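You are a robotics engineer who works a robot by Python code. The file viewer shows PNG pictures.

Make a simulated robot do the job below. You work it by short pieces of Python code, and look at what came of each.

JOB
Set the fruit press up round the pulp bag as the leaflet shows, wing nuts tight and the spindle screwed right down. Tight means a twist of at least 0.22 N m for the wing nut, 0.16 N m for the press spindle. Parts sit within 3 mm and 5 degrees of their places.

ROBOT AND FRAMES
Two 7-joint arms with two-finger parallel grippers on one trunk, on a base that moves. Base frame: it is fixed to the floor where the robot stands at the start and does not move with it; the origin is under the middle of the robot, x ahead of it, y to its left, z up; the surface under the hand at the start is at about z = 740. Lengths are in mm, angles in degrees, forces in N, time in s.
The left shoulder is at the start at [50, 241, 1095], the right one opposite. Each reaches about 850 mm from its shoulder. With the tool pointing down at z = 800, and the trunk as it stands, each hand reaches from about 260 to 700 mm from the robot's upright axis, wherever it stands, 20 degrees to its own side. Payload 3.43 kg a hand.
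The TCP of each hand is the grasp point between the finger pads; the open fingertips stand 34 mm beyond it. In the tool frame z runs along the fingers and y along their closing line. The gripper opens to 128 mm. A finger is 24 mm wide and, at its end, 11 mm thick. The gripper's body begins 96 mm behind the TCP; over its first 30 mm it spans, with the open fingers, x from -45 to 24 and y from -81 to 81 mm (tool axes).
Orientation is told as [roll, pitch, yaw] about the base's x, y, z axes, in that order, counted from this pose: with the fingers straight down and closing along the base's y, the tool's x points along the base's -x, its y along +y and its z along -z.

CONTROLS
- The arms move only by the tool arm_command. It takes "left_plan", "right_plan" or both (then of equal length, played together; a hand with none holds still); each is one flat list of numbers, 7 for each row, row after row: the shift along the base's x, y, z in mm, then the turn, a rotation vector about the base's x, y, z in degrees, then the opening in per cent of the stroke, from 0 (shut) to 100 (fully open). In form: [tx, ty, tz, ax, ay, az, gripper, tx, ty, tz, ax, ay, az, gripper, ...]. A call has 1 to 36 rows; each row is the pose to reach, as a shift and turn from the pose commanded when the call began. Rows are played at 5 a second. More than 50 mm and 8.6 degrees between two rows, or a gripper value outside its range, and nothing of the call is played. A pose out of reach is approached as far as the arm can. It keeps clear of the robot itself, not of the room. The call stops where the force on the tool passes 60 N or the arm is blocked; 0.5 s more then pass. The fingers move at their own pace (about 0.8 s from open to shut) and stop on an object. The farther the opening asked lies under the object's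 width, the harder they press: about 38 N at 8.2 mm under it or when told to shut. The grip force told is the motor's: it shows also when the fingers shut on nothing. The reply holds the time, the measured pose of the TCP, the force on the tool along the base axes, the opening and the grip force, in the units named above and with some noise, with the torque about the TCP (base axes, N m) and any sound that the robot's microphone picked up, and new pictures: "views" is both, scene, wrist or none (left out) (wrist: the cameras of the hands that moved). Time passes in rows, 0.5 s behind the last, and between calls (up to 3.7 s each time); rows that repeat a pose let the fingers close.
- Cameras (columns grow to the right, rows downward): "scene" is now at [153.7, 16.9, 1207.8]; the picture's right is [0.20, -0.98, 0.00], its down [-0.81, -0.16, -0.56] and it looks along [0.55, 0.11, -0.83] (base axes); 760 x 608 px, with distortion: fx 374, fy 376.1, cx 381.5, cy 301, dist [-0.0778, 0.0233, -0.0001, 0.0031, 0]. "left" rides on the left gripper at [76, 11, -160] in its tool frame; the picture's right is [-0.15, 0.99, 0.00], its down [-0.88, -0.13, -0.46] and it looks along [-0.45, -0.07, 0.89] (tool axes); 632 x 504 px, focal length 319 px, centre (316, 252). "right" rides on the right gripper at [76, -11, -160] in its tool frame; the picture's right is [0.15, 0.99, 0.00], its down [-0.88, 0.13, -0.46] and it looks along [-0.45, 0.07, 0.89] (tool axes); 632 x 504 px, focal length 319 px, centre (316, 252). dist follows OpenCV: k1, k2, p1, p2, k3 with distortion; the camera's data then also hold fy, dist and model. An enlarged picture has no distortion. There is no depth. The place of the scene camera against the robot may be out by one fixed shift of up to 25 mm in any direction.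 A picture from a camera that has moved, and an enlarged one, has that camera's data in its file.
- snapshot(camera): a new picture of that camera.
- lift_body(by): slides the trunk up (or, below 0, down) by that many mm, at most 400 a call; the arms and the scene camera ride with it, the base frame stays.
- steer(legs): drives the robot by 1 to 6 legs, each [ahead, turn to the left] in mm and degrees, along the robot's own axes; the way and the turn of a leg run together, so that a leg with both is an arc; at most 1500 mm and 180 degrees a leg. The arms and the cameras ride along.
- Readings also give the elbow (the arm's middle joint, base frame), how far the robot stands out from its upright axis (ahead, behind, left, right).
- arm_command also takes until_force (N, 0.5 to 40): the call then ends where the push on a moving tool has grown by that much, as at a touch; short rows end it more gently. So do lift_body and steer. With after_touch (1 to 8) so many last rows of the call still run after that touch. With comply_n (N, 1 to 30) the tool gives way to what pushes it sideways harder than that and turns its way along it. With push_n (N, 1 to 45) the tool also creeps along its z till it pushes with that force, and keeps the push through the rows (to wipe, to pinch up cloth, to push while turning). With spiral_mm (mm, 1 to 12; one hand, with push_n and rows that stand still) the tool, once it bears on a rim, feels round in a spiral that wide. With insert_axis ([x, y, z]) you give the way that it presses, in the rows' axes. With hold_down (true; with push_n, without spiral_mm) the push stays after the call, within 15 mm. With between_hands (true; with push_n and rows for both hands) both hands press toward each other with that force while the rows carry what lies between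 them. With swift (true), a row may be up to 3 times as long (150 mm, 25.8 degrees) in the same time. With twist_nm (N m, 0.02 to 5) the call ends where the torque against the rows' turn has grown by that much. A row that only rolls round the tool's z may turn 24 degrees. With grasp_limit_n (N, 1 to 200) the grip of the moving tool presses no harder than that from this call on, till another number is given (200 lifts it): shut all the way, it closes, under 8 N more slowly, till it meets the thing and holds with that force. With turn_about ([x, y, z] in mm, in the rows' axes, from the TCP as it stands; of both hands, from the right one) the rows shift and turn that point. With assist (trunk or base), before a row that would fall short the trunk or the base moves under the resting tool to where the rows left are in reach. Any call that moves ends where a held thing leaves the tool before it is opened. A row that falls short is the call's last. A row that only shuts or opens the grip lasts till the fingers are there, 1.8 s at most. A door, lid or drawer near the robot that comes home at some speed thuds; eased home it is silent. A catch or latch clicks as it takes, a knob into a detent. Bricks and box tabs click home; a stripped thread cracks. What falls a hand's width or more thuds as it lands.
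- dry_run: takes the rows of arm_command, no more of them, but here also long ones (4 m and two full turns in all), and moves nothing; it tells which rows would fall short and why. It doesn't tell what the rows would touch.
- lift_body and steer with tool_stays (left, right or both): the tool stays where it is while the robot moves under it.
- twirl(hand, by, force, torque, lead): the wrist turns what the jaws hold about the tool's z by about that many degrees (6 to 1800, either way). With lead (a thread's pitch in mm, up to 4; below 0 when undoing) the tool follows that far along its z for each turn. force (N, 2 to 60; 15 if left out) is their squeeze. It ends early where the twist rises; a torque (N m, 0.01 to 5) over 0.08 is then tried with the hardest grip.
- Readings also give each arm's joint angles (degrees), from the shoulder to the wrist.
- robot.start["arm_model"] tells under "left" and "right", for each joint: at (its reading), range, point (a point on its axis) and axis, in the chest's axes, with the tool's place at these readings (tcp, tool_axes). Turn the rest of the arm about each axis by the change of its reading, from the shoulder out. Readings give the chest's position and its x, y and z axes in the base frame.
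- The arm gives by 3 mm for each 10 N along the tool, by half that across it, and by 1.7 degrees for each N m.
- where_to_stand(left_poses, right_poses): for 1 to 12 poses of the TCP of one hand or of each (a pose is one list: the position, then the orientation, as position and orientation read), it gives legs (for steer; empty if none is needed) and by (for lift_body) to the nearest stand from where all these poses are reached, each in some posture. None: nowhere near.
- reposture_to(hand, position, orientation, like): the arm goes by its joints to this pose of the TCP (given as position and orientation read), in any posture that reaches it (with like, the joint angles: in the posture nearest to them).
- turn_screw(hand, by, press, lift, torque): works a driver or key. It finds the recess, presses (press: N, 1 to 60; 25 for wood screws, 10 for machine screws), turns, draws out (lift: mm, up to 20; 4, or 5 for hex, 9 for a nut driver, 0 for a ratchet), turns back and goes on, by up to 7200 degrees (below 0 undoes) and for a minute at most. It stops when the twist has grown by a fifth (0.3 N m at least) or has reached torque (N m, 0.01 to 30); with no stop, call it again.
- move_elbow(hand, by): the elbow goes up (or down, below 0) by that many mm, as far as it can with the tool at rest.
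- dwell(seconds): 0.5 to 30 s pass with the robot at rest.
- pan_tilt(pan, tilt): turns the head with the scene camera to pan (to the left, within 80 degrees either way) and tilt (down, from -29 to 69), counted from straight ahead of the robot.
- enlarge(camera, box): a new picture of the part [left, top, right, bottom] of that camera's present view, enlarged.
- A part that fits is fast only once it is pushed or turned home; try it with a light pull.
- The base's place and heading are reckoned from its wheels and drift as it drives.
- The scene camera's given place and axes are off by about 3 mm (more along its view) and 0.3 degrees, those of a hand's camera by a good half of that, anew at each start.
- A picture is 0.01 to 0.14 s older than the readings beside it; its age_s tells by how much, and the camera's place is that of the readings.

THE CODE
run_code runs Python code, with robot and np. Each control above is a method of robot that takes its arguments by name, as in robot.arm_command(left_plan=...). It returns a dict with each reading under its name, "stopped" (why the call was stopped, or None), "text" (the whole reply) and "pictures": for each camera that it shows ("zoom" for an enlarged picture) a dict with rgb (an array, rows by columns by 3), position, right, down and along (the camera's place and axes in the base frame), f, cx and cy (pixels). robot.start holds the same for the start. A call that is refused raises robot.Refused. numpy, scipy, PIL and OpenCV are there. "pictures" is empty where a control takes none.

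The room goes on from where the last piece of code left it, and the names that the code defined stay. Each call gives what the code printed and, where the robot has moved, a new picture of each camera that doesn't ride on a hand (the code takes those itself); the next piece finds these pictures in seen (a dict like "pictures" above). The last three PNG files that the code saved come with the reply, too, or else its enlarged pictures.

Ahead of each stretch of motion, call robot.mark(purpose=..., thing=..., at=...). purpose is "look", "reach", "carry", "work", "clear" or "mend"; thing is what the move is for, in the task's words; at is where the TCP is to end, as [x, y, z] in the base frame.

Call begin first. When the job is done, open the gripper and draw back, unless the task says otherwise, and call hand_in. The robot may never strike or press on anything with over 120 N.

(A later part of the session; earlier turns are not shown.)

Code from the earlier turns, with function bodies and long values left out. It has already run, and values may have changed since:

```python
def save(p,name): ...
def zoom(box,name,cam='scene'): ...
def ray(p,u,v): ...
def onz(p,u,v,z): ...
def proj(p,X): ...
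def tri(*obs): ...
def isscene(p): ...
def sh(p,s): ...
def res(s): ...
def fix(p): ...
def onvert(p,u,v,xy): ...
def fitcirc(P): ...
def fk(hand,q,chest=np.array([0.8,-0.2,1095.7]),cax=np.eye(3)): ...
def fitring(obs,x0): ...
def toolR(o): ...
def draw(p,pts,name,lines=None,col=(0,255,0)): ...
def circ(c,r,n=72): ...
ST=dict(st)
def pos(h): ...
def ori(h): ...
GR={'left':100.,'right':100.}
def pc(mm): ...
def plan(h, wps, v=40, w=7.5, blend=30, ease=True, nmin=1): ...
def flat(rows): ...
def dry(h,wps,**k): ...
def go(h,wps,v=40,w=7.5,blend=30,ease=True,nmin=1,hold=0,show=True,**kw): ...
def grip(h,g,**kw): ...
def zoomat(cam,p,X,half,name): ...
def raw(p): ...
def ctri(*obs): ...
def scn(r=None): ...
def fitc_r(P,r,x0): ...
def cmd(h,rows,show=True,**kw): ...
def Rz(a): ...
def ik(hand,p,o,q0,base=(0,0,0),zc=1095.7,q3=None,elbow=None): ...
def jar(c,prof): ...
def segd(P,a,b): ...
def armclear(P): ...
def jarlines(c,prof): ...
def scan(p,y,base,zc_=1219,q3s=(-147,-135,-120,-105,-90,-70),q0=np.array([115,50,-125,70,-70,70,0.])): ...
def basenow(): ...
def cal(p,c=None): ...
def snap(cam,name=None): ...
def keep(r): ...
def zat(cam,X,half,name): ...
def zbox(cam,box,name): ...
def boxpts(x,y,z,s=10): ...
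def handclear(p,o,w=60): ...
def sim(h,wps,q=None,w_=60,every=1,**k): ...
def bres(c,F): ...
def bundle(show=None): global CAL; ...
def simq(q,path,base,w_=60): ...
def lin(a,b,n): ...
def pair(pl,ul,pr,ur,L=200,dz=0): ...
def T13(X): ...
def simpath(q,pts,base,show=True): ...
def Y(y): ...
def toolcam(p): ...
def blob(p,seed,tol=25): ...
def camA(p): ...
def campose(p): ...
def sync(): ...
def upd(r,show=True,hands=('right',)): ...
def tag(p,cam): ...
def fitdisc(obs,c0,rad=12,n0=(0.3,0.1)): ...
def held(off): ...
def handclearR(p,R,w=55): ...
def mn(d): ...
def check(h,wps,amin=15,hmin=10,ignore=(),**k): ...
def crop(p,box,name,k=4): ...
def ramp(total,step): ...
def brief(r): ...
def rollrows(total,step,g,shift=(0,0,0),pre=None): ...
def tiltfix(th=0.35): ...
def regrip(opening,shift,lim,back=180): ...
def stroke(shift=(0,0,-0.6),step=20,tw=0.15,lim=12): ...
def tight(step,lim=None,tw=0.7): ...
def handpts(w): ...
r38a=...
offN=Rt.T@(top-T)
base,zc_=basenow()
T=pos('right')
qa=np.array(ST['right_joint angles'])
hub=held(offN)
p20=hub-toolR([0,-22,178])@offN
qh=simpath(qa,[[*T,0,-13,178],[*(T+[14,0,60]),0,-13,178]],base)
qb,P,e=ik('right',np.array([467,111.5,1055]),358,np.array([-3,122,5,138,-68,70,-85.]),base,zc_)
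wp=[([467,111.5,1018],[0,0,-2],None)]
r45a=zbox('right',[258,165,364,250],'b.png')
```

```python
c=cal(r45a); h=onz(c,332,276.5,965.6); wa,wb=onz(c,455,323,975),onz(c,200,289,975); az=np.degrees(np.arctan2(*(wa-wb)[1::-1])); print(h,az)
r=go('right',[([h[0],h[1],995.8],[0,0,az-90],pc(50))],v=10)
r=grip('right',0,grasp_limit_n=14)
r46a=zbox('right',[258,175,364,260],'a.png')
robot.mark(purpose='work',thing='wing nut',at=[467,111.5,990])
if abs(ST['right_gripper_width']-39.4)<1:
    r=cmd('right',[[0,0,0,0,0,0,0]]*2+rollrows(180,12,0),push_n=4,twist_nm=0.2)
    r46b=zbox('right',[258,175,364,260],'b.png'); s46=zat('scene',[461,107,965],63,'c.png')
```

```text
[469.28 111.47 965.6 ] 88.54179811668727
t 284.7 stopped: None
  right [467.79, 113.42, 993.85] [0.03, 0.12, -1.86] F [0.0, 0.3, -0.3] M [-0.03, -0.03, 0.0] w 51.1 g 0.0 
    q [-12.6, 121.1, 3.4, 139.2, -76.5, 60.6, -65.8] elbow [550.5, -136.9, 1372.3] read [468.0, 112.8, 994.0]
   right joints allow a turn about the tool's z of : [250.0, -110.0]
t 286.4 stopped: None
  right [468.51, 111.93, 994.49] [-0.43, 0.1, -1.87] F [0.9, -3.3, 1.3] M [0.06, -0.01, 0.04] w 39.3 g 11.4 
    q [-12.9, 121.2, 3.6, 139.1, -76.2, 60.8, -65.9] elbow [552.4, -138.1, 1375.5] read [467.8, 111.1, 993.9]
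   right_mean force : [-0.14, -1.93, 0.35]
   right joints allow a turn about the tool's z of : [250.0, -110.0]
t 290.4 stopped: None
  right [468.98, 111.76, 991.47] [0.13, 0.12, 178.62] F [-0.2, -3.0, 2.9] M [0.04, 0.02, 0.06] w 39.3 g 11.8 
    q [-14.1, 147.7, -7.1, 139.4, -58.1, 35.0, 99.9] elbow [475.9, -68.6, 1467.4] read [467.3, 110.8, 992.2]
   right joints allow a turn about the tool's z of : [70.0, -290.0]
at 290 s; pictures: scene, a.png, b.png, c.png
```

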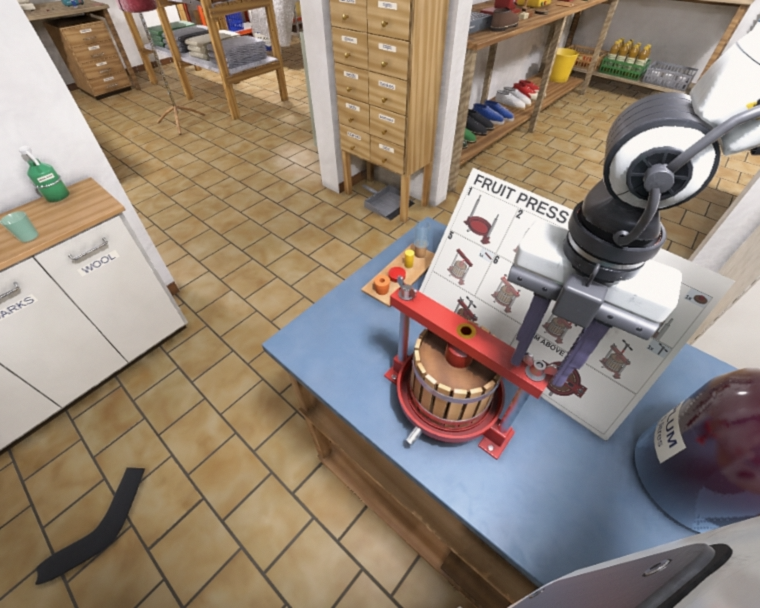

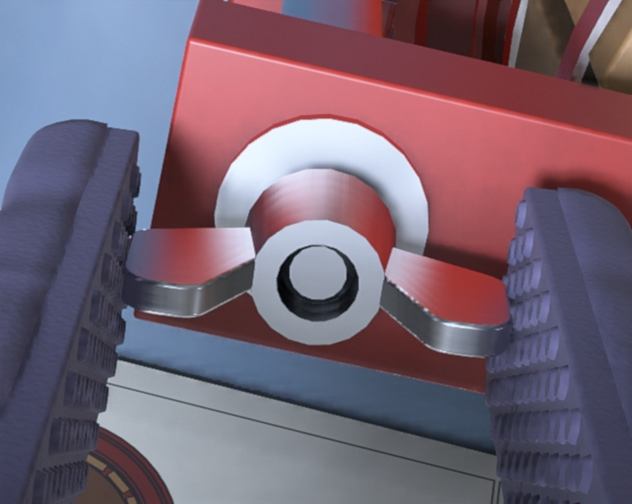

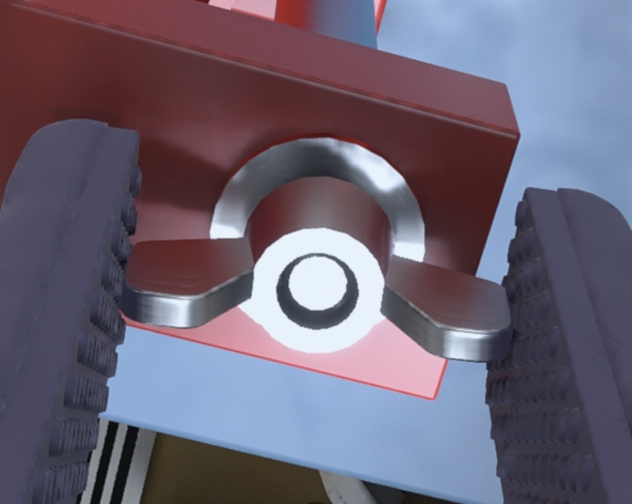

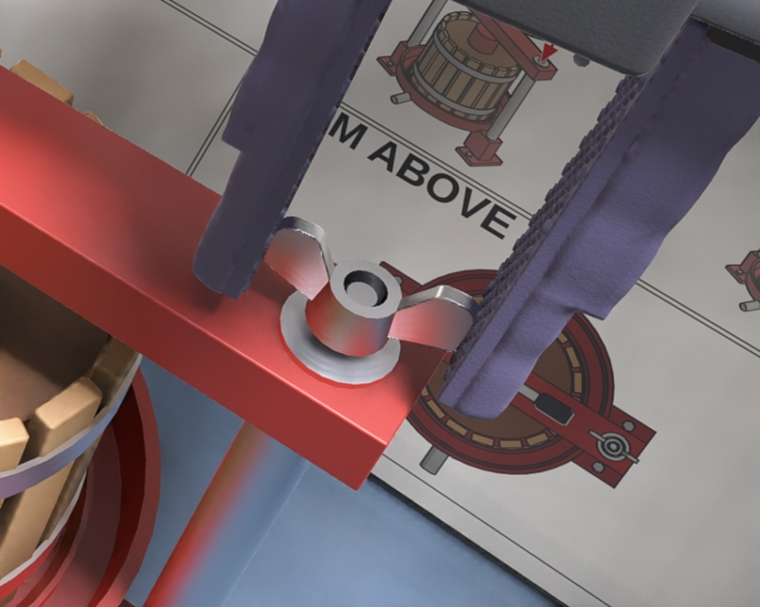

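```python
print(pos('right'), ori('right'))
a=zbox('right',[258,175,364,260],'w0.png')
b=zat('scene',[461,107,965],63,'s0.png')
```

```text
[468.98 111.76 991.47] [  0.13   0.12 178.62]
at 290 s; pictures: w0.png, s0.png
```

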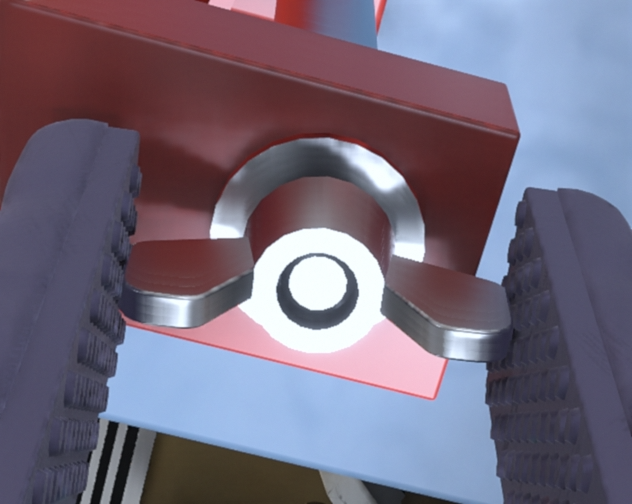

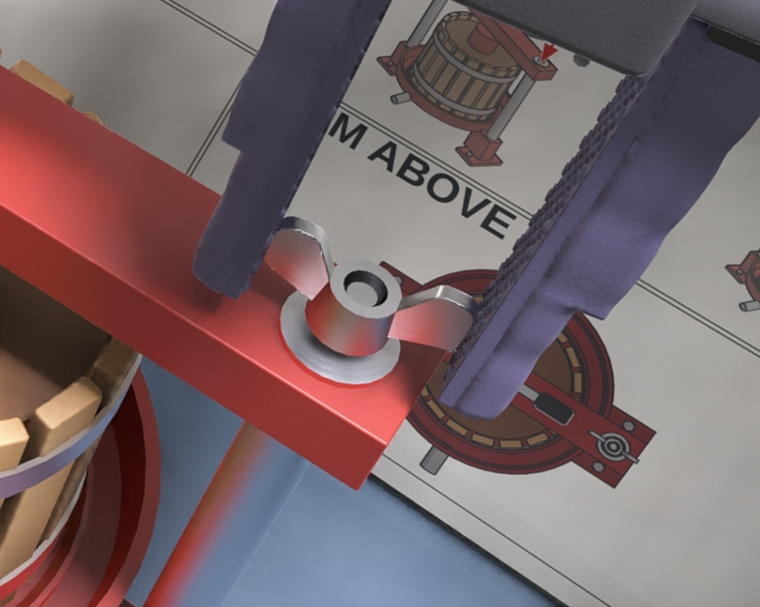

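```python
robot.mark(purpose='work',thing='wing nut',at=[468,111.5,991])
r=regrip(50,(-0.3,-0.5,1.0),14); brief(r)
a=zbox('right',[258,175,364,260],'w0.png')
if not r['stopped'] and abs(ST['right_gripper_width']-39.6)<1.5:
    r=cmd('right',rollrows(180,15,0),show=False,twist_nm=0.15,push_n=4); brief(r)
a=zbox('right',[258,175,364,260],'w1.png')
b=zat('scene',[461,107,965],63,'s0.png')
```

```text
295.2 None [469.34 112.38 990.51] [-0.   -0.23 -1.73] F [1.5, -3.0, 0.8] M [0.08, -0.04, 0.01] w 39.3 g 11.5 q7 -63.9 {}
298.2 None [468.19 111.61 989.88] [  0.12   0.03 178.32] F [-0.2, -1.0, 3.6] M [-0.04, 0.05, 0.01] w 39.3 g 11.2 q7 111.5 {}
at 298 s; pictures: scene, w0.png, w1.png, s0.png
```

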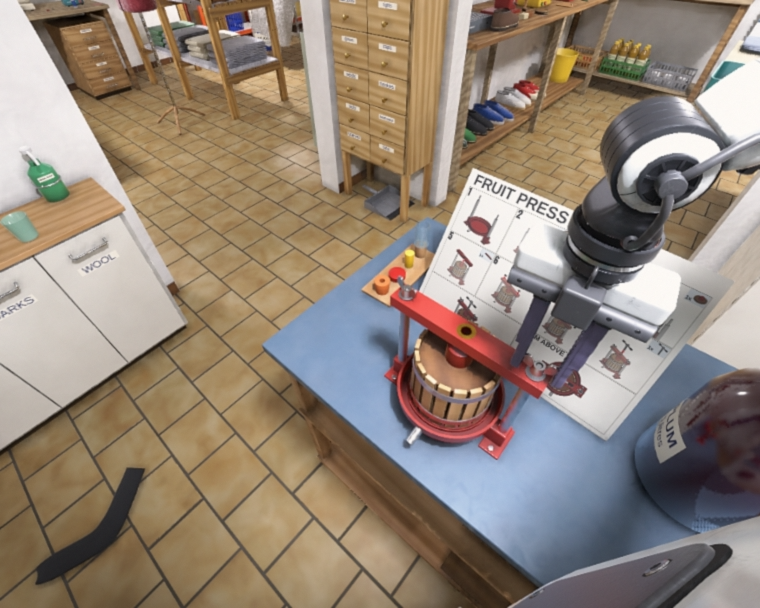

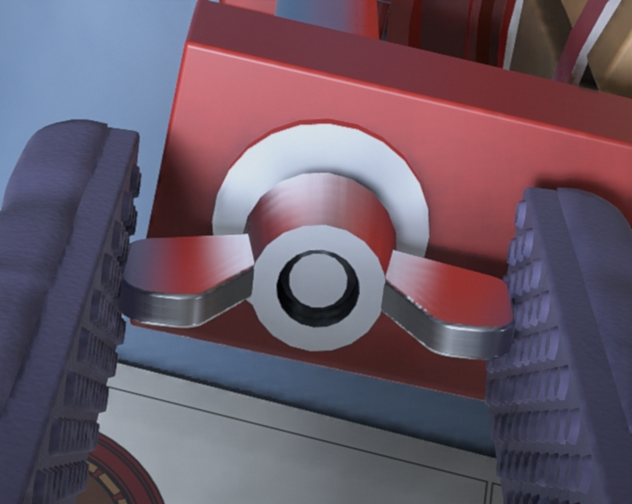

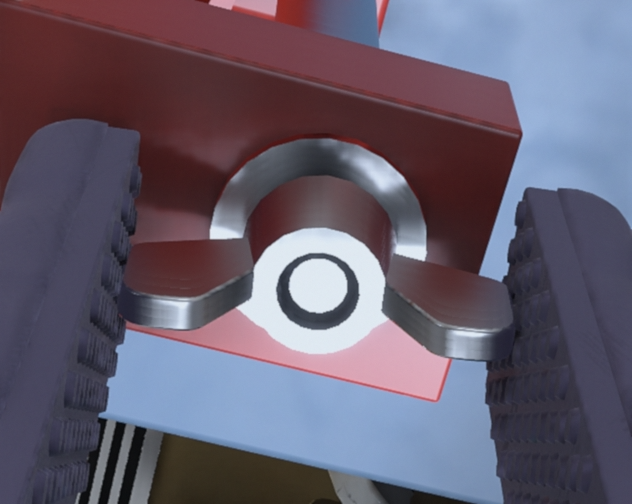

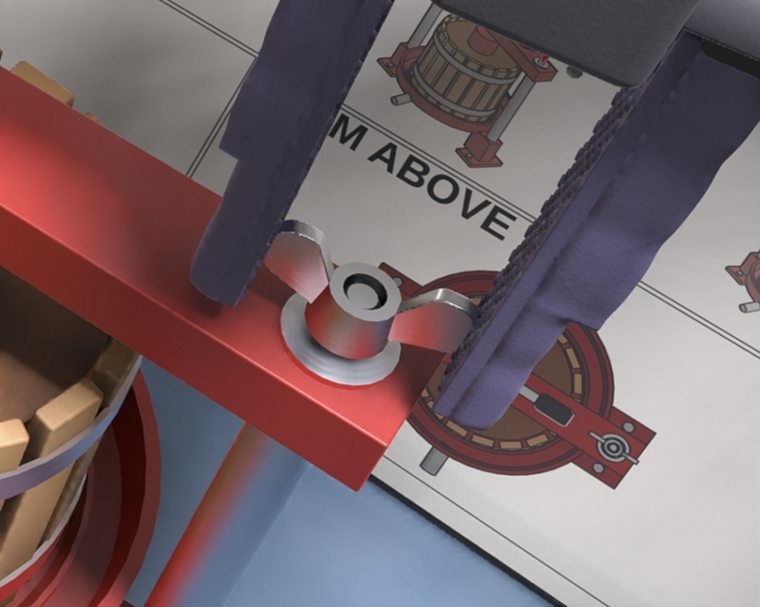

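```python
robot.mark(purpose='work',thing='wing nut',at=[468,111.5,988.5])
for i,sh in enumerate([(0,0,0),(0,0,-0.6),(0,0,-0.6)]):
    ok=stroke(sh,20,0.15,12)
    if not ok: break
a=zbox('right',[258,175,364,260],'w1.png')
b=zat('scene',[461,107,965],63,'s0.png')
print(ST['right_joints'] if 'right_joints' in ST else [k for k in ST])
```

```text
302.8 None [468.94 111.72 988.43] [-0.27  0.01 -1.69] F [1.0, -1.6, 0.0] M [0.05, -0.02, 0.01] w 39.4 g 10.2 q7 -63.8 {}
305.1 None [466.86 112.81 988.26] [ -0.05  -0.13 178.37] F [-2.5, -1.8, 0.1] M [-0.07, 0.06, 0.01] w 39.4 g 10.2 q7 112.2 {}
309.5 None [469.49 112.04 988.52] [-0.21  0.18 -1.8 ] F [0.6, -2.4, 0.8] M [-0.1, 0.04, 0.0] w 39.4 g 10.3 q7 -63.8 {}
311.9 None [467.64 109.99 987.39] [ -0.15  -0.24 178.25] F [-3.7, -1.6, 0.5] M [-0.1, 0.08, 0.03] w 39.3 g 9.5 q7 112.1 {}
316.2 None [469.16 112.03 986.63] [-0.26  0.17 -1.4 ] F [2.0, -1.5, 0.7] M [-0.04, -0.01, 0.02] w 39.3 g 10.1 q7 -63.8 {}
318.6 None [467.29 113.35 986.93] [  0.03  -0.17 177.97] F [0.1, -3.4, -1.1] M [-0.08, 0.04, 0.01] w 39.3 g 10.2 q7 112.9 {}
['stopped', 'text', 't', 'left_position', 'left_orientation', 'left_contact_force', 'left_wrist_torque', 'left_gripper_width', 'left_grasp_force', 'left_joint angles', 'left_elbow', 'right_position', 'right_orientation', 'right_contact_force', 'right_wrist_torque', 'right_gripper_width', 'right_grasp_force', 'right_joint angles', 'right_elbow', 'trunk travel left (down, up)', 'robot x, y, heading', 'stands out', 'chest position', 'chest axes', 'head pan, tilt', 'pictures', "left joints allow a turn about the tool's z of", 'left_mean force', 'right_mean force', 'stopped in row 7 (left hand)', 'stopped in row 4 (left hand)', 'stopped in row 23 (left hand)', 'stops so far', 'stopped in leg 1', "right joints allow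 a turn about the tool's z of", 'stopped in row 12 (right hand)', 'cut short', 'stopped in row 14 (right hand)', 'stopped in row 10 (right hand)', 'right hand out of reach, approached as far as the arm can', 'stopped in row 8 (right hand)', 'stopped in row 18 (right hand)']
at 319 s; pictures: scene, w1.png, s0.png
```

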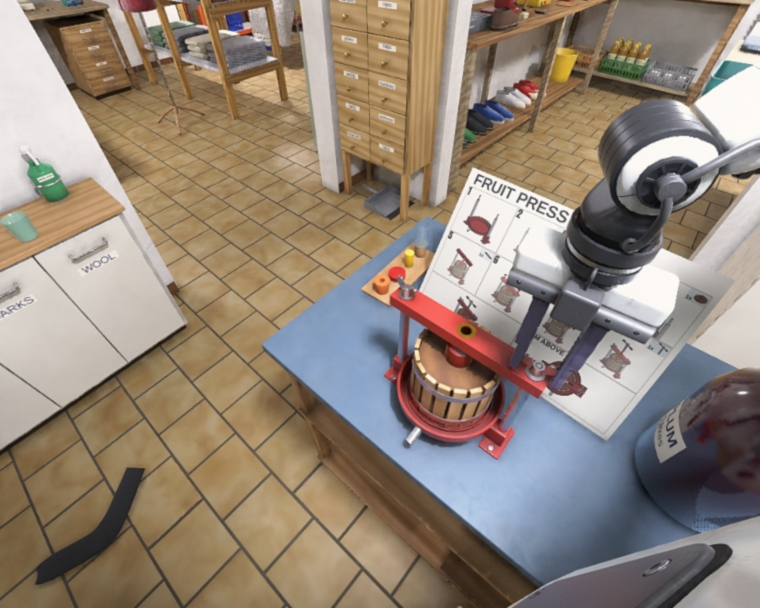

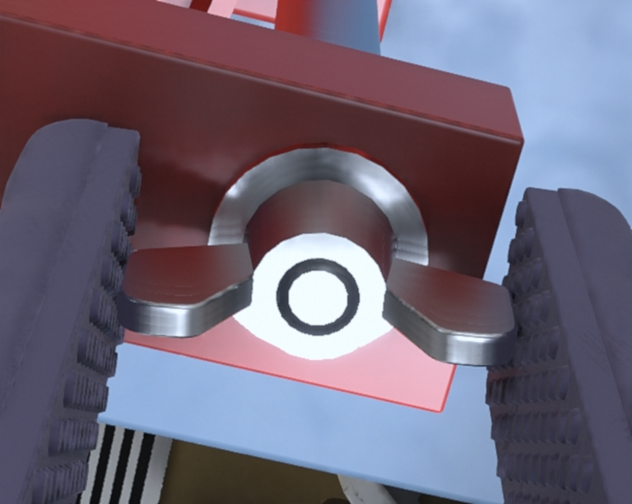

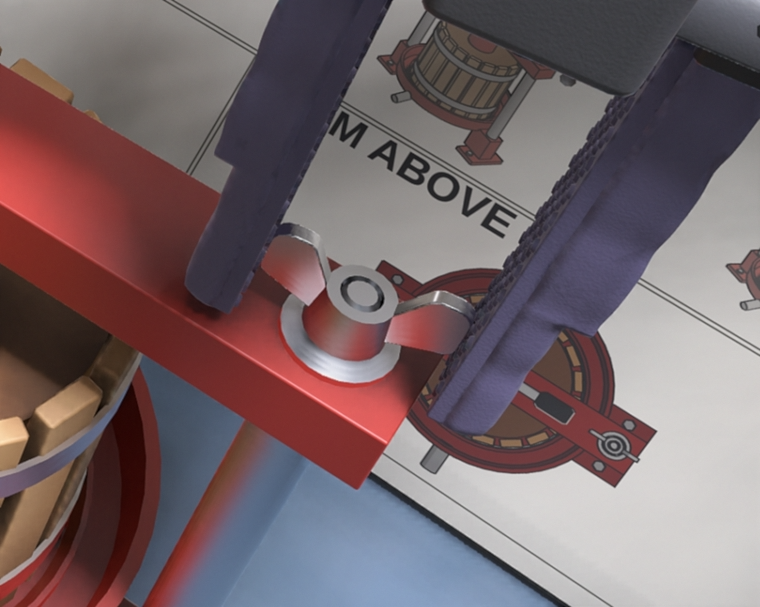

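```python
robot.mark(purpose='work',thing='wing nut',at=[468,111.5,986.5])
for i,sh in enumerate([(0,-0.7,0),(0,0,-0.4)]):
    ok=stroke(sh,15,0.14,14)
    if not ok: break
a=zbox('right',[258,175,364,260],'w1.png')
b=zat('scene',[461,107,965],63,'s0.png')
print(ST['right_joint angles'],ST['right_elbow'])
```

```text
323.0 None [468.22 112.26 988.46] [-0.1   0.24 -1.79] F [-1.9, -2.0, 0.4] M [0.01, -0.02, 0.02] w 39.0 g 11.1 q7 -63.7 {}
326.0 None [468.56 111.15 987.07] [ -0.28  -0.1  178.3 ] F [-1.5, -0.4, -0.1] M [0.06, 0.0, 0.05] w 39.0 g 11.4 q7 112.9 {}
330.4 None [467.97 111.92 987.24] [ 0.07  0.05 -1.79] F [0.1, 0.7, -0.3] M [-0.04, -0.02, -0.02] w 39.0 g 10.6 q7 -63.7 {}
333.4 None [467.83 112.35 986.02] [ -0.26  -0.28 178.2 ] F [-2.2, -1.3, 0.3] M [0.0, 0.06, 0.05] w 39.0 g 11.2 q7 112.8 {}
[-13.2, 127.4, -0.6, 139.6, -75.0, 52.5, 112.8] [537.9, -121.6, 1399.2]
at 333 s; pictures: scene, w1.png, s0.png
```

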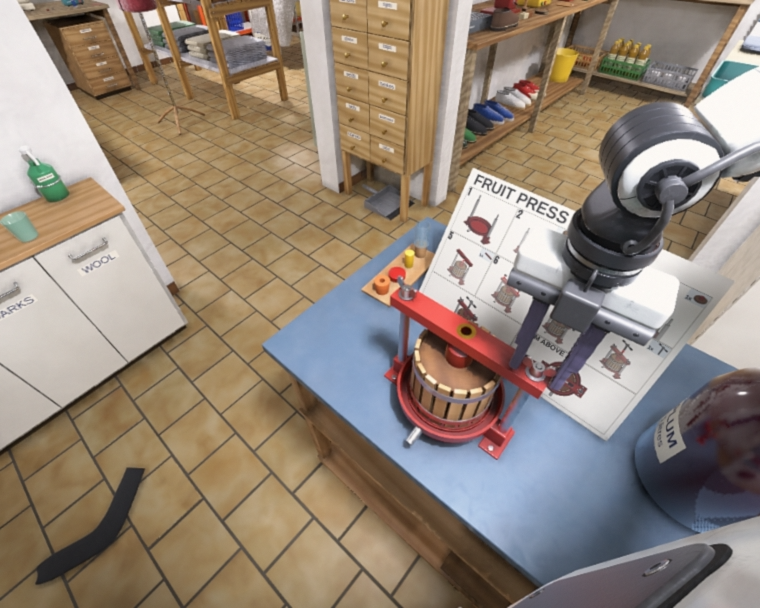

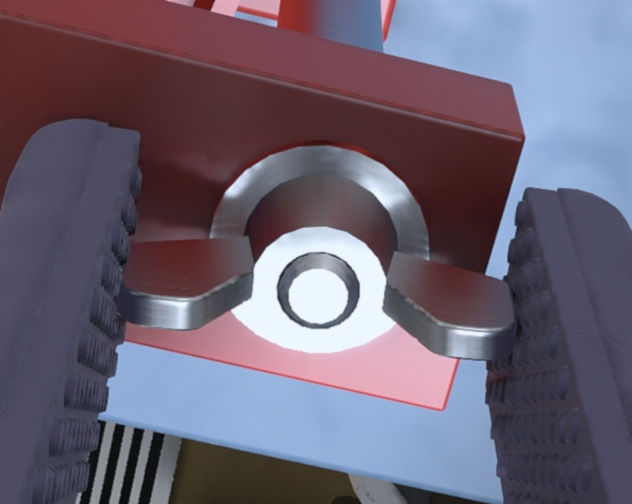

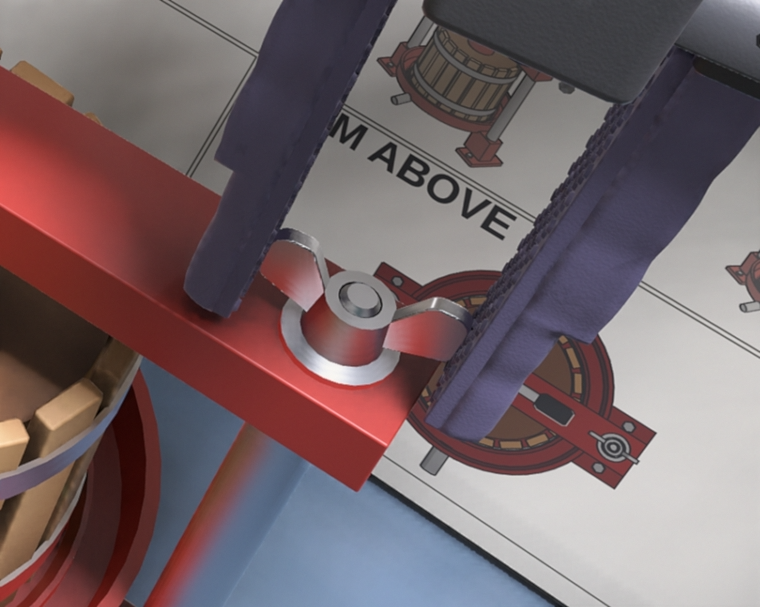

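```python
robot.mark(purpose='work',thing='wing nut',at=[468,111.5,986])
ok=stroke((0,0,0),7.5,0.13,16)
print(ok, ST['text'][:300])
a=zbox('right',[258,175,364,260],'w1.png')
b=zat('scene',[461,107,965],63,'s0.png')
```

```text
337.5 None [467.64 112.4  986.4 ] [-0.03  0.45 -1.68] F [0.4, 0.2, -0.1] M [-0.02, 0.03, -0.01] w 38.9 g 13.7 q7 -64.0 {}
342.8 None [467.88 111.55 987.05] [  0.12   0.06 178.5 ] F [-1.9, 1.6, 0.4] M [-0.11, -0.01, 0.08] w 38.9 g 13.9 q7 113.0 {}
True t: 3.4
left_position: [359.9, 99.3, 1192.1]
left_orientation: [0.0, 0.0, 0.0]
left_contact_force: [0.1, -0.2, -0.6]
left_wrist_torque: [0.0, 0.0, 0.0]
left_gripper_width: 128.1
left_grasp_force: 0.0
left_joint angles: [137.1, 24.4, -90.0, 85.2, -46.8, 111.0, -110.8]
left_elbow: [248.0, 355.3, 1307.8
at 343 s; pictures: scene, w1.png, s0.png
```

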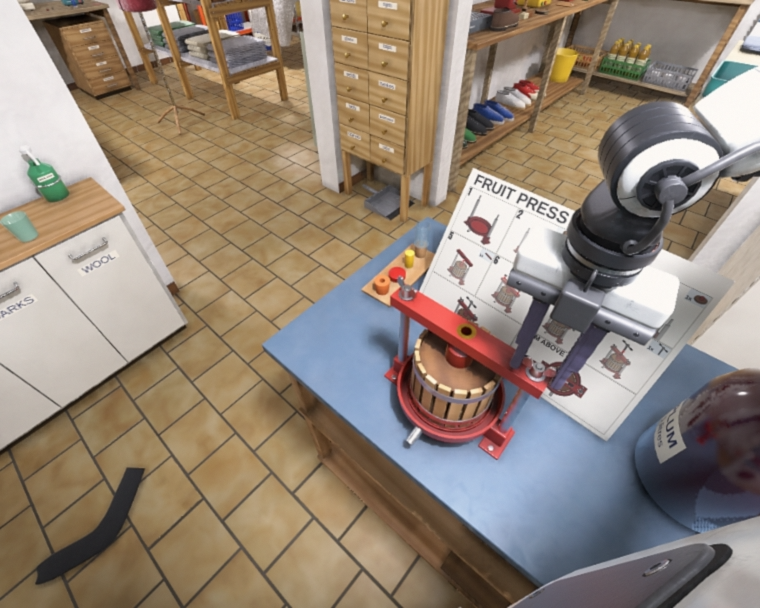

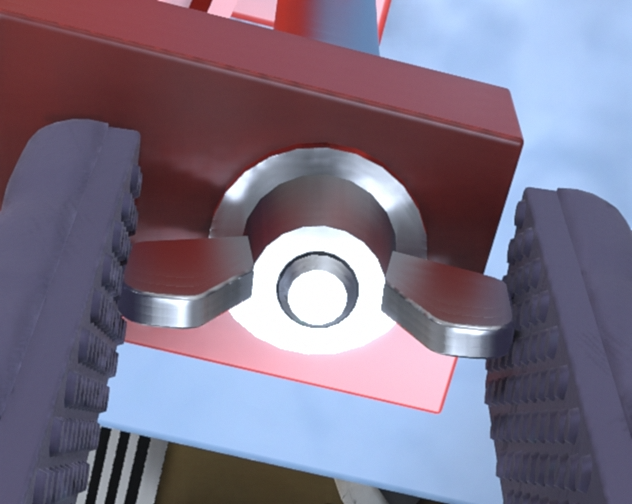

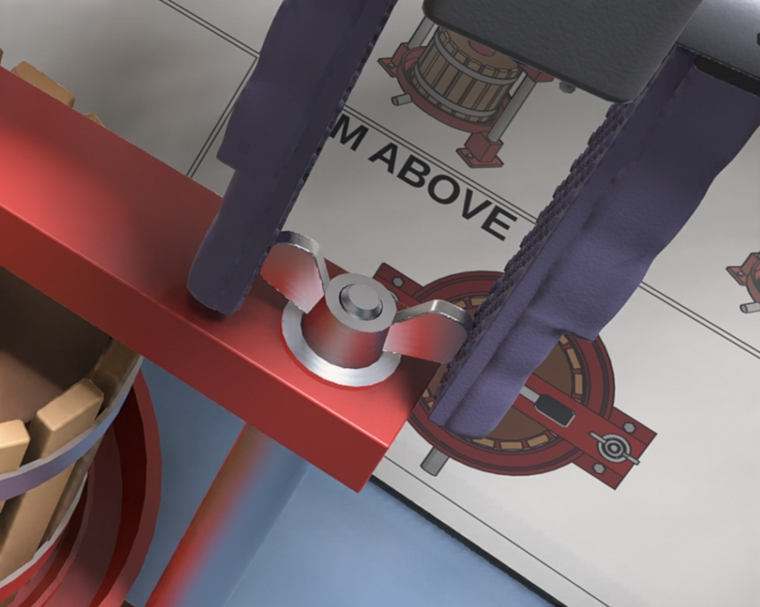

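```python
robot.mark(purpose='work',thing='wing nut',at=[468,111.5,986])
ok=stroke((0,0,0),7.5,0.13,16)
print(ok, ST["right joints allow a turn about the tool's z of"])
a=zbox('right',[258,175,364,260],'w1.png')
b=zat('scene',[461,107,965],63,'s0.png')
```

```text
347.0 None [468.83 112.16 986.12] [ 0.32  0.41 -1.47] F [0.1, 0.2, -0.7] M [-0.02, 0.0, -0.02] w 38.9 g 13.8 q7 -64.2 {}
348.0 stopped in row 3 (right hand): the torque grew by the amount asked; the commanded pose is now the measured one [468.95 111.65 986.41] [ 0.25  0.41 -6.78] F [-0.4, -0.1, -0.2] M [0.03, 0.02, 0.04] w 38.9 g 13.6 q7 -58.9 {}
False [240.0, -110.0]
at 348 s; pictures: scene, w1.png, s0.png
```

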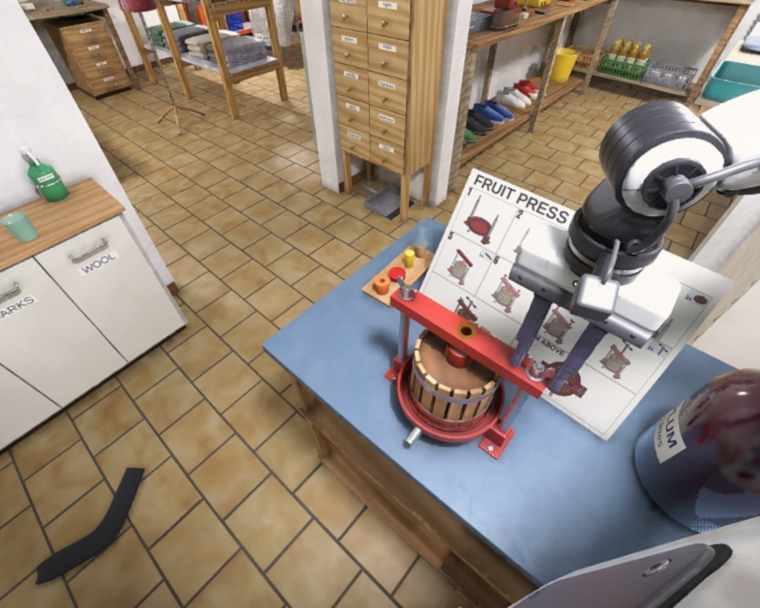

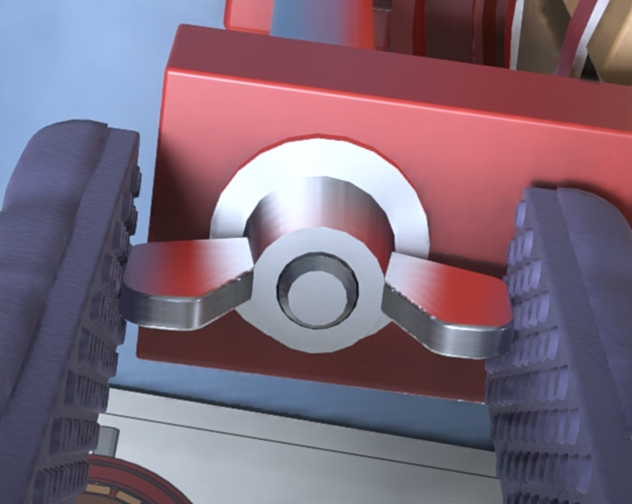

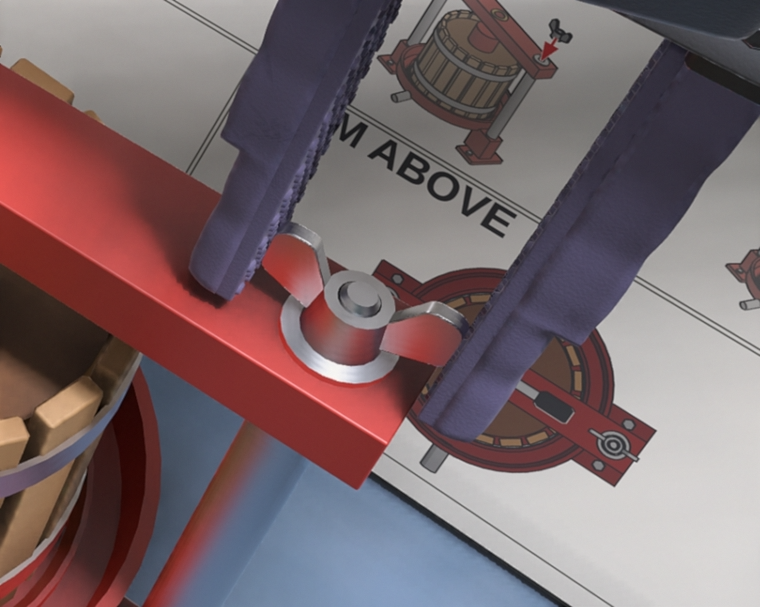

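```python
robot.mark(purpose='work',thing='wing nut',at=[468,111.5,986])
m,r=tight(12,30); print(m)
a=zbox('right',[258,175,364,260],'w1.png')
```

```text
350.1 None [469.53 112.22 986.87] [  0.23   0.29 -18.21] F [0.1, -0.8, -0.3] M [0.15, -0.04, 0.28] w 38.9 g 28.4 q7 -47.4 {}
0.28
at 350 s; pictures: scene, w1.png
```

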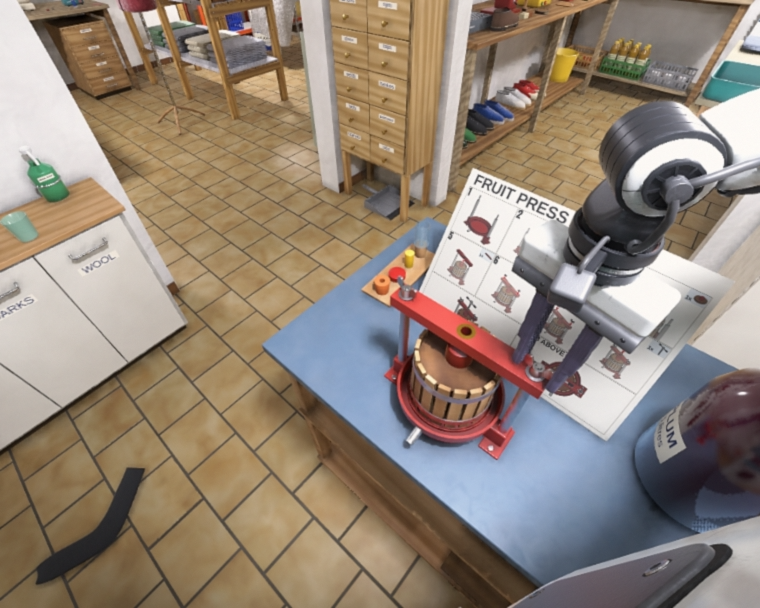

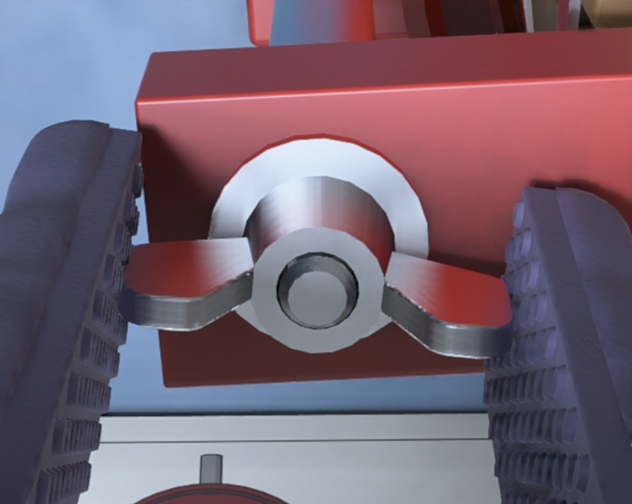

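```python
m,r=tight(6); print(m)
a=zbox('right',[258,175,364,260],'w1.png')
print(ST['right_joint angles'],ST['right_elbow'])
```

```text
351.2 None [467.87 111.41 987.  ] [  0.18   0.33 -23.93] F [0.1, 0.1, 0.0] M [-0.03, 0.05, 0.31] w 38.9 g 28.9 q7 -41.6 {}
0.31
[-14.4, 112.5, 6.6, 139.6, -81.9, 67.6, -41.6] [566.6, -152.2, 1333.9]
at 351 s; pictures: scene, w1.png
```

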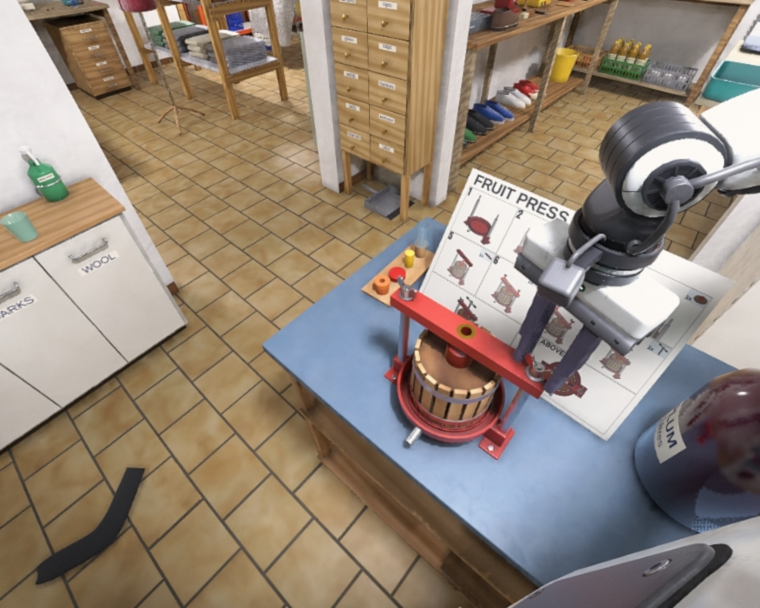

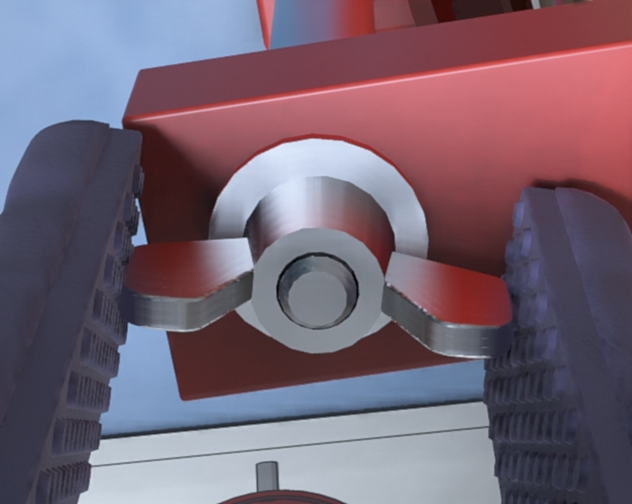

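View /tmp/r38a.png

```text
The path /tmp/r38a.png does not exist. Please provide a valid path.
```

```python
m,r=tight(4); print(m)
import os; print(os.getcwd())
save(r38a,'a.png')
print({k:(np.round(v,2) if k!='rgb' else v.shape) for k,v in r38a.items() if k in('position','right','down','along','f','cx','cy','rgb')})
print(sorted(os.listdir('.'))[:300])
```

```text
352.0 None [467.75 112.52 984.99] [  0.21   0.34 -27.86] F [0.0, 0.2, 0.3] M [0.0, 0.0, 0.41] w 38.9 g 28.9 q7 -37.7 {}
0.41
/workdir/runs/start0
{'position': array([ 734.9, -282. , 1097.9]), 'right': array([ 0.64, -0.77, -0.04]), 'down': array([-0.57, -0.51,  0.64]), 'along': array([-0.52, -0.39, -0.76]), 'f': np.float64(916.9), 'cx': np.float64(-34.5), 'cy': np.float64(658.5), 'rgb': (504, 632, 3)}
['.link', '.mark', '.new', '.shown', 'L1a.png', 'L1b.png', 'L1z.png', 'L7a.png', 'a.png', 'b.png', 'c.png', 'l1.png', 'l2.png', 'l3.png', 'leaf.png', 'now.json', 'pics', 'printed.txt', 'r10a.png', 'r38a.png', 'r8a.png', 's0.png', 'w0.png', 'w1.png']
at 352 s; pictures: scene, a.png
```

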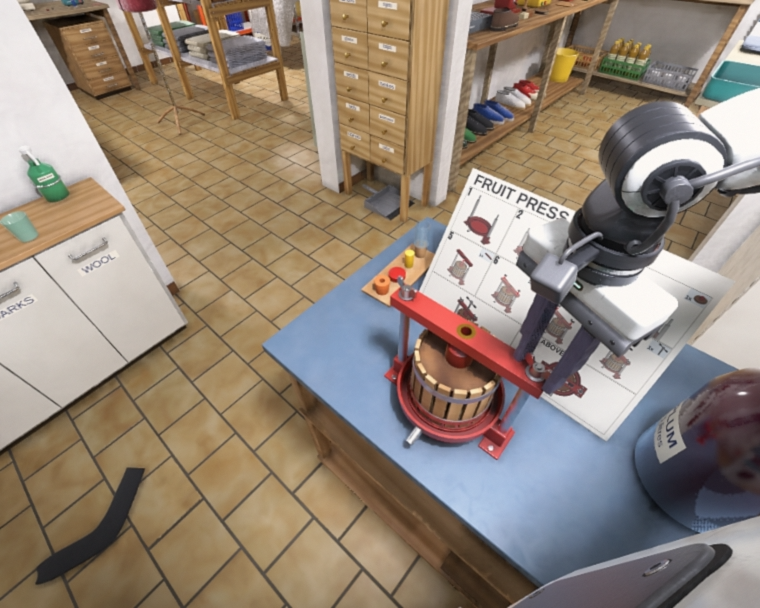

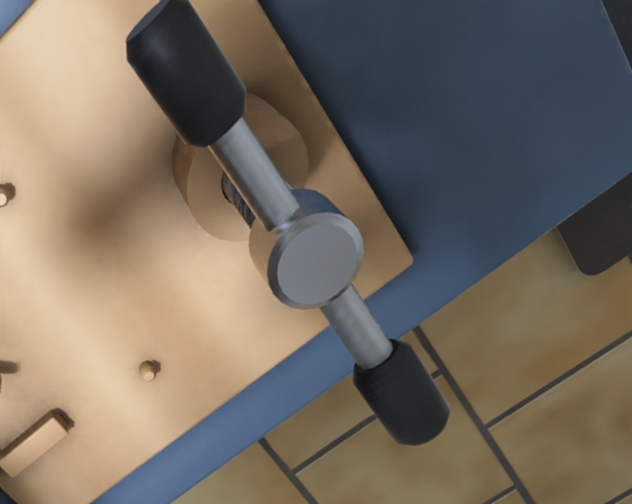

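```python
a=zbox('scene',[575,325,665,397],'a.png')
b=zbox('scene',[625,265,745,361],'b.png')
import glob; print(len(glob.glob('pics/*')))
```

```text
956
at 352 s; pictures: a.png, b.png
```

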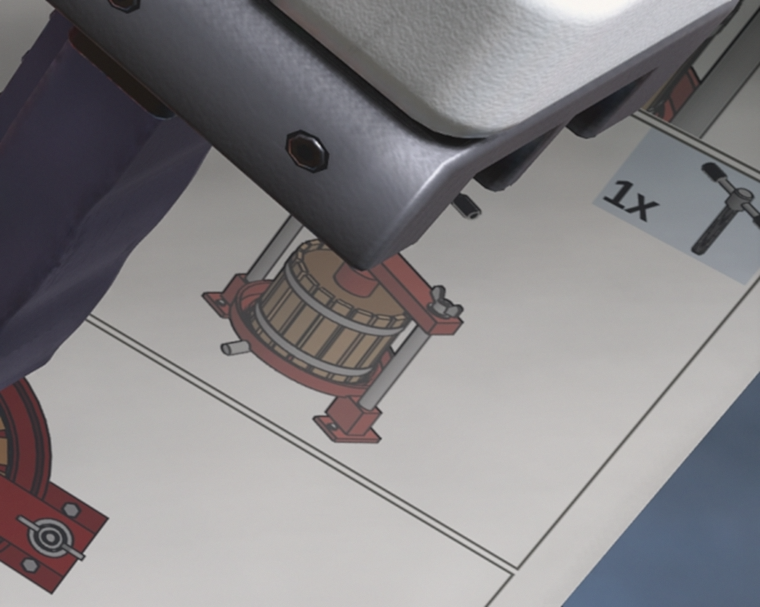

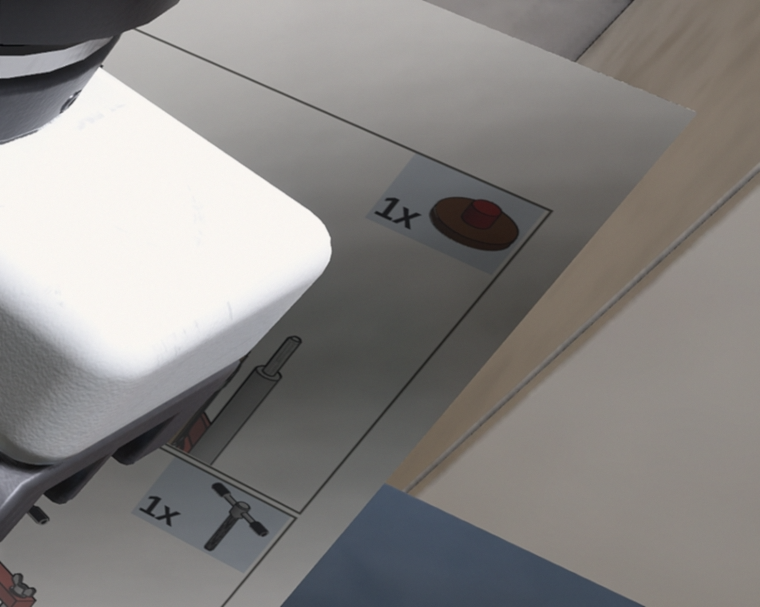

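View /workdir/runs/start0/leaf.png

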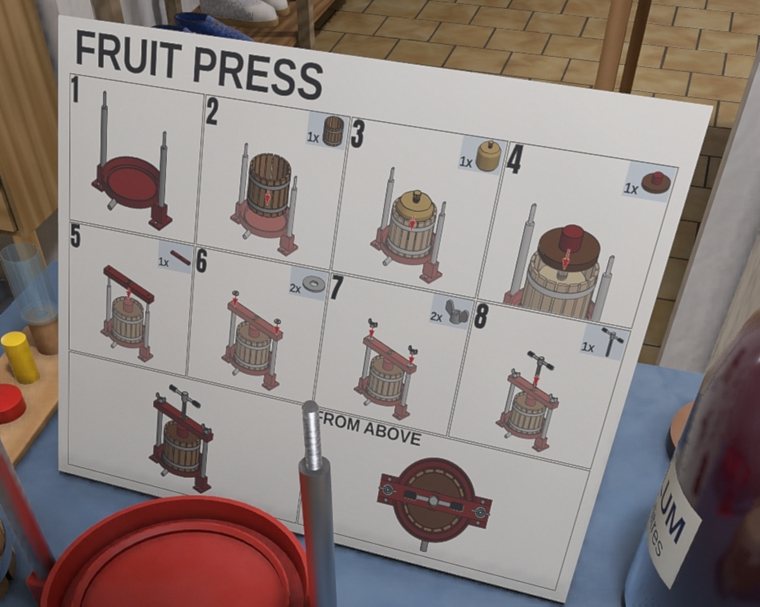

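```python
p=pos('right'); print(p,ori('right'),ST['right_joint angles'])
GRs=GR['right']; GR['right']=pc(52)
wps=[([470,111,1035],[0,0,-28],pc(52)),([630,15,1085],[0,0,-45],pc(50)),([698,-165,1080],[0,0,-70],pc(50)),([730,-385,1010],[0,0,-96],pc(50)),([730,-385,945],[0,0,-96],pc(50))]
sim('right',wps,blend=[20,70,70,40])
GR['right']=GRs
```

```text
[467.75 112.52 984.99] [  0.21   0.34 -27.86] [-14.5, 112.8, 6.6, 139.6, -81.8, 67.4, -37.7]
[ 468.  112. 1001.    0.    0.  -28.] e 0 [-12 113   7 139 -79  69 -39] [ 563 -156 1337] ('plum', 157) ('plum', 188)
[ 474.  109. 1031.    0.    0.  -28.] e 0 [ -4 112   7 138 -73  75 -41] [ 557 -171 1339] ('plum', 159) ('plum', 192)
[ 504.   90. 1046.    0.    0.  -32.] e 0 [ 12 114  -9 135 -70  76 -48] [ 539 -201 1346] ('plum', 168) ('plum', 171)
[ 537.   71. 1056.    0.    0.  -35.] e 0 [ 21 118 -20 131 -67  76 -55] [ 519 -222 1358] ('plum', 177) ('leaf', 150)
[ 570.   51. 1066.    0.    0.  -39.] e 0 [ 27 121 -28 126 -65  76 -61] [ 504 -235 1366] ('plum', 180) ('leaf', 123)
[ 601.   29. 1075.    0.    0.  -42.] e 0 [ 30 124 -33 121 -64  77 -66] [ 493 -245 1370] ('plum', 182) ('leaf', 97)
[ 627.    0. 1081.    0.    0.  -47.] e 0 [ 33 126 -39 116 -63  77 -70] [ 480 -256 1374] ('plum', 181) ('leaf', 71)
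[ 647.  -33. 1083.    0.    0.  -52.] e 0 [ 36 129 -45 113 -62  77 -73] [ 466 -266 1378] ('plum', 178) ('leaf', 53)
[ 662.  -70. 1083.    0.    0.  -57.] e 0 [ 39 132 -52 110 -61  76 -75] [ 451 -276 1380] ('plum', 173) ('leaf', 42)
[ 676. -107. 1082.    0.    0.  -62.] e 0 [ 41 134 -57 106 -61  76 -78] [ 441 -283 1380] ('plum', 169) ('leaf', 42)
[ 688. -144. 1078.    0.    0.  -67.] e 0 [ 43 135 -62 102 -60  76 -80] [ 433 -289 1379] ('plum', 167) ('plum', 44)
[ 698. -182. 1072.    0.    0.  -72.] e 0 [ 45 136 -68  97 -60  75 -82] [ 428 -295 1375] ('plum', 165) ('plum', 54)
[ 706. -219. 1063.    0.    0.  -76.] e 0 [ 46 136 -73  93 -60  74 -84] [ 425 -300 1369] ('plum', 165) ('plum', 62)
[ 711. -256. 1051.    0.    0.  -81.] e 0 [ 48 136 -78  88 -60  74 -86] [ 424 -305 1362] ('plum', 167) ('plum', 80)
[ 717. -294. 1039.    0.    0.  -85.] e 0 [ 50 135 -83  82 -59  73 -88] [ 426 -310 1352] ('plum', 172) ('plum', 99)
[ 722. -331. 1027.    0.    0.  -90.] e 0 [ 53 133 -88  75 -58  73 -91] [ 432 -313 1339] ('plum', 180) ('plum', 111)
[ 727. -367. 1013.    0.    0.  -94.] e 0 [ 56 130 -93  66 -57  74 -93] [ 441 -315 1323] ('plum', 184) ('spindle', 108)
[ 730. -385.  982.    0.    0.  -96.] e 0 [ 60 127 -99  62 -57  71 -94] [ 450 -316 1304] ('plum', 174) ('spindle', 77)
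[ 730. -385.  957.    0.    0.  -96.] e 0 [  62  126 -103   61  -57   69  -95] [ 455 -317 1293] ('plum', 163) ('spindle', 53)
[ 730. -385.  945.    0.    0.  -96.] e 0 [  64  125 -105   61  -57   67  -95] [ 457 -317 1287] ('plum', 158) ('spindle', 41)
20 rows: every row is in reach
at 352 s; pictures: scene
```

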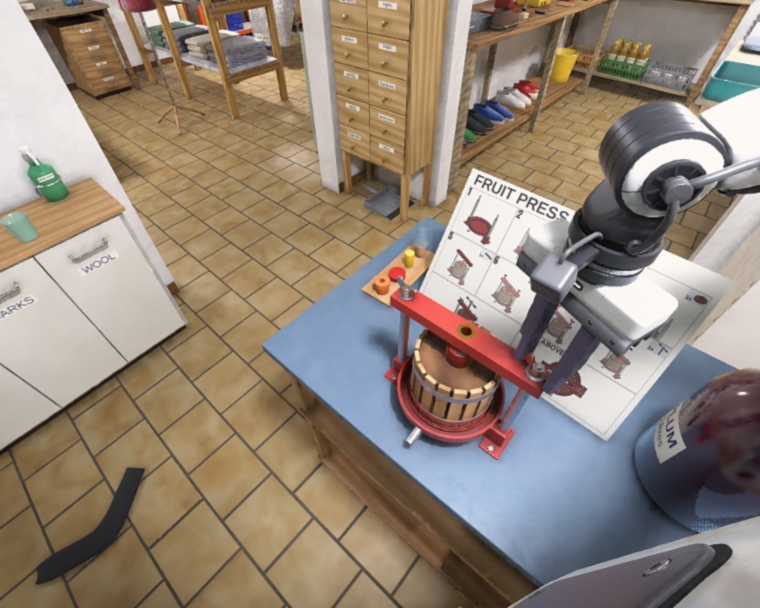

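```python
GR['right']=pc(52)
ok=check('right',wps,amin=60,hmin=25,blend=[20,70,70,40])
# robustness: a start with the elbow somewhat lower
base,zc_=basenow(); q=np.array(ST['right_joint angles'],float); q[1]-=10; q[5]+=10
rows,W=plan('right',wps,blend=[20,70,70,40]); m=999
for x in np.vstack([np.r_[pos('right'),ori('right'),0],W]):
    q,P,e=ik('right',x[:3],x[3:6],q,base,zc_); m=min(m,min(armclear(P).values()))
print('perturbed',m,q.round())
if ok and m>40:
    robot.mark(purpose='reach',thing='press spindle',at=[730,-385,945])
    r=cmd('right',np.vstack([[0,0,0,0,0,0,pc(52)],rows]))
    R50=snap('right','a.png')
    R50z=zat('right',[730,-385,865],45,'b.png')
else: GR['right']=0
```

```text
OK 20 rows every row is in reach e 0.0 arm (157, 'plum') hand (41, 'spindle') end q [  64.  125. -105.   61.  -57.   67.  -95.] [ 457. -317. 1287.]
perturbed 131 [  65.  125. -105.   61.  -59.   68.  -94.]
t 356.9 stopped: None
  right [729.26, -386.75, 947.38] [-0.04, -0.06, -96.89] F [-0.3, -0.2, -0.2] M [0.02, -0.01, 0.0] w 51.9 g 0.1 
    q [64.0, 125.1, -104.7, 61.0, -57.3, 67.6, -93.7] elbow [459.4, -315.8, 1287.6] read [729.0, -385.2, 947.4]
   right joints allow a turn about the tool's z of : [310.0, -80.0]
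at 357 s; pictures: scene, a.png, b.png
```

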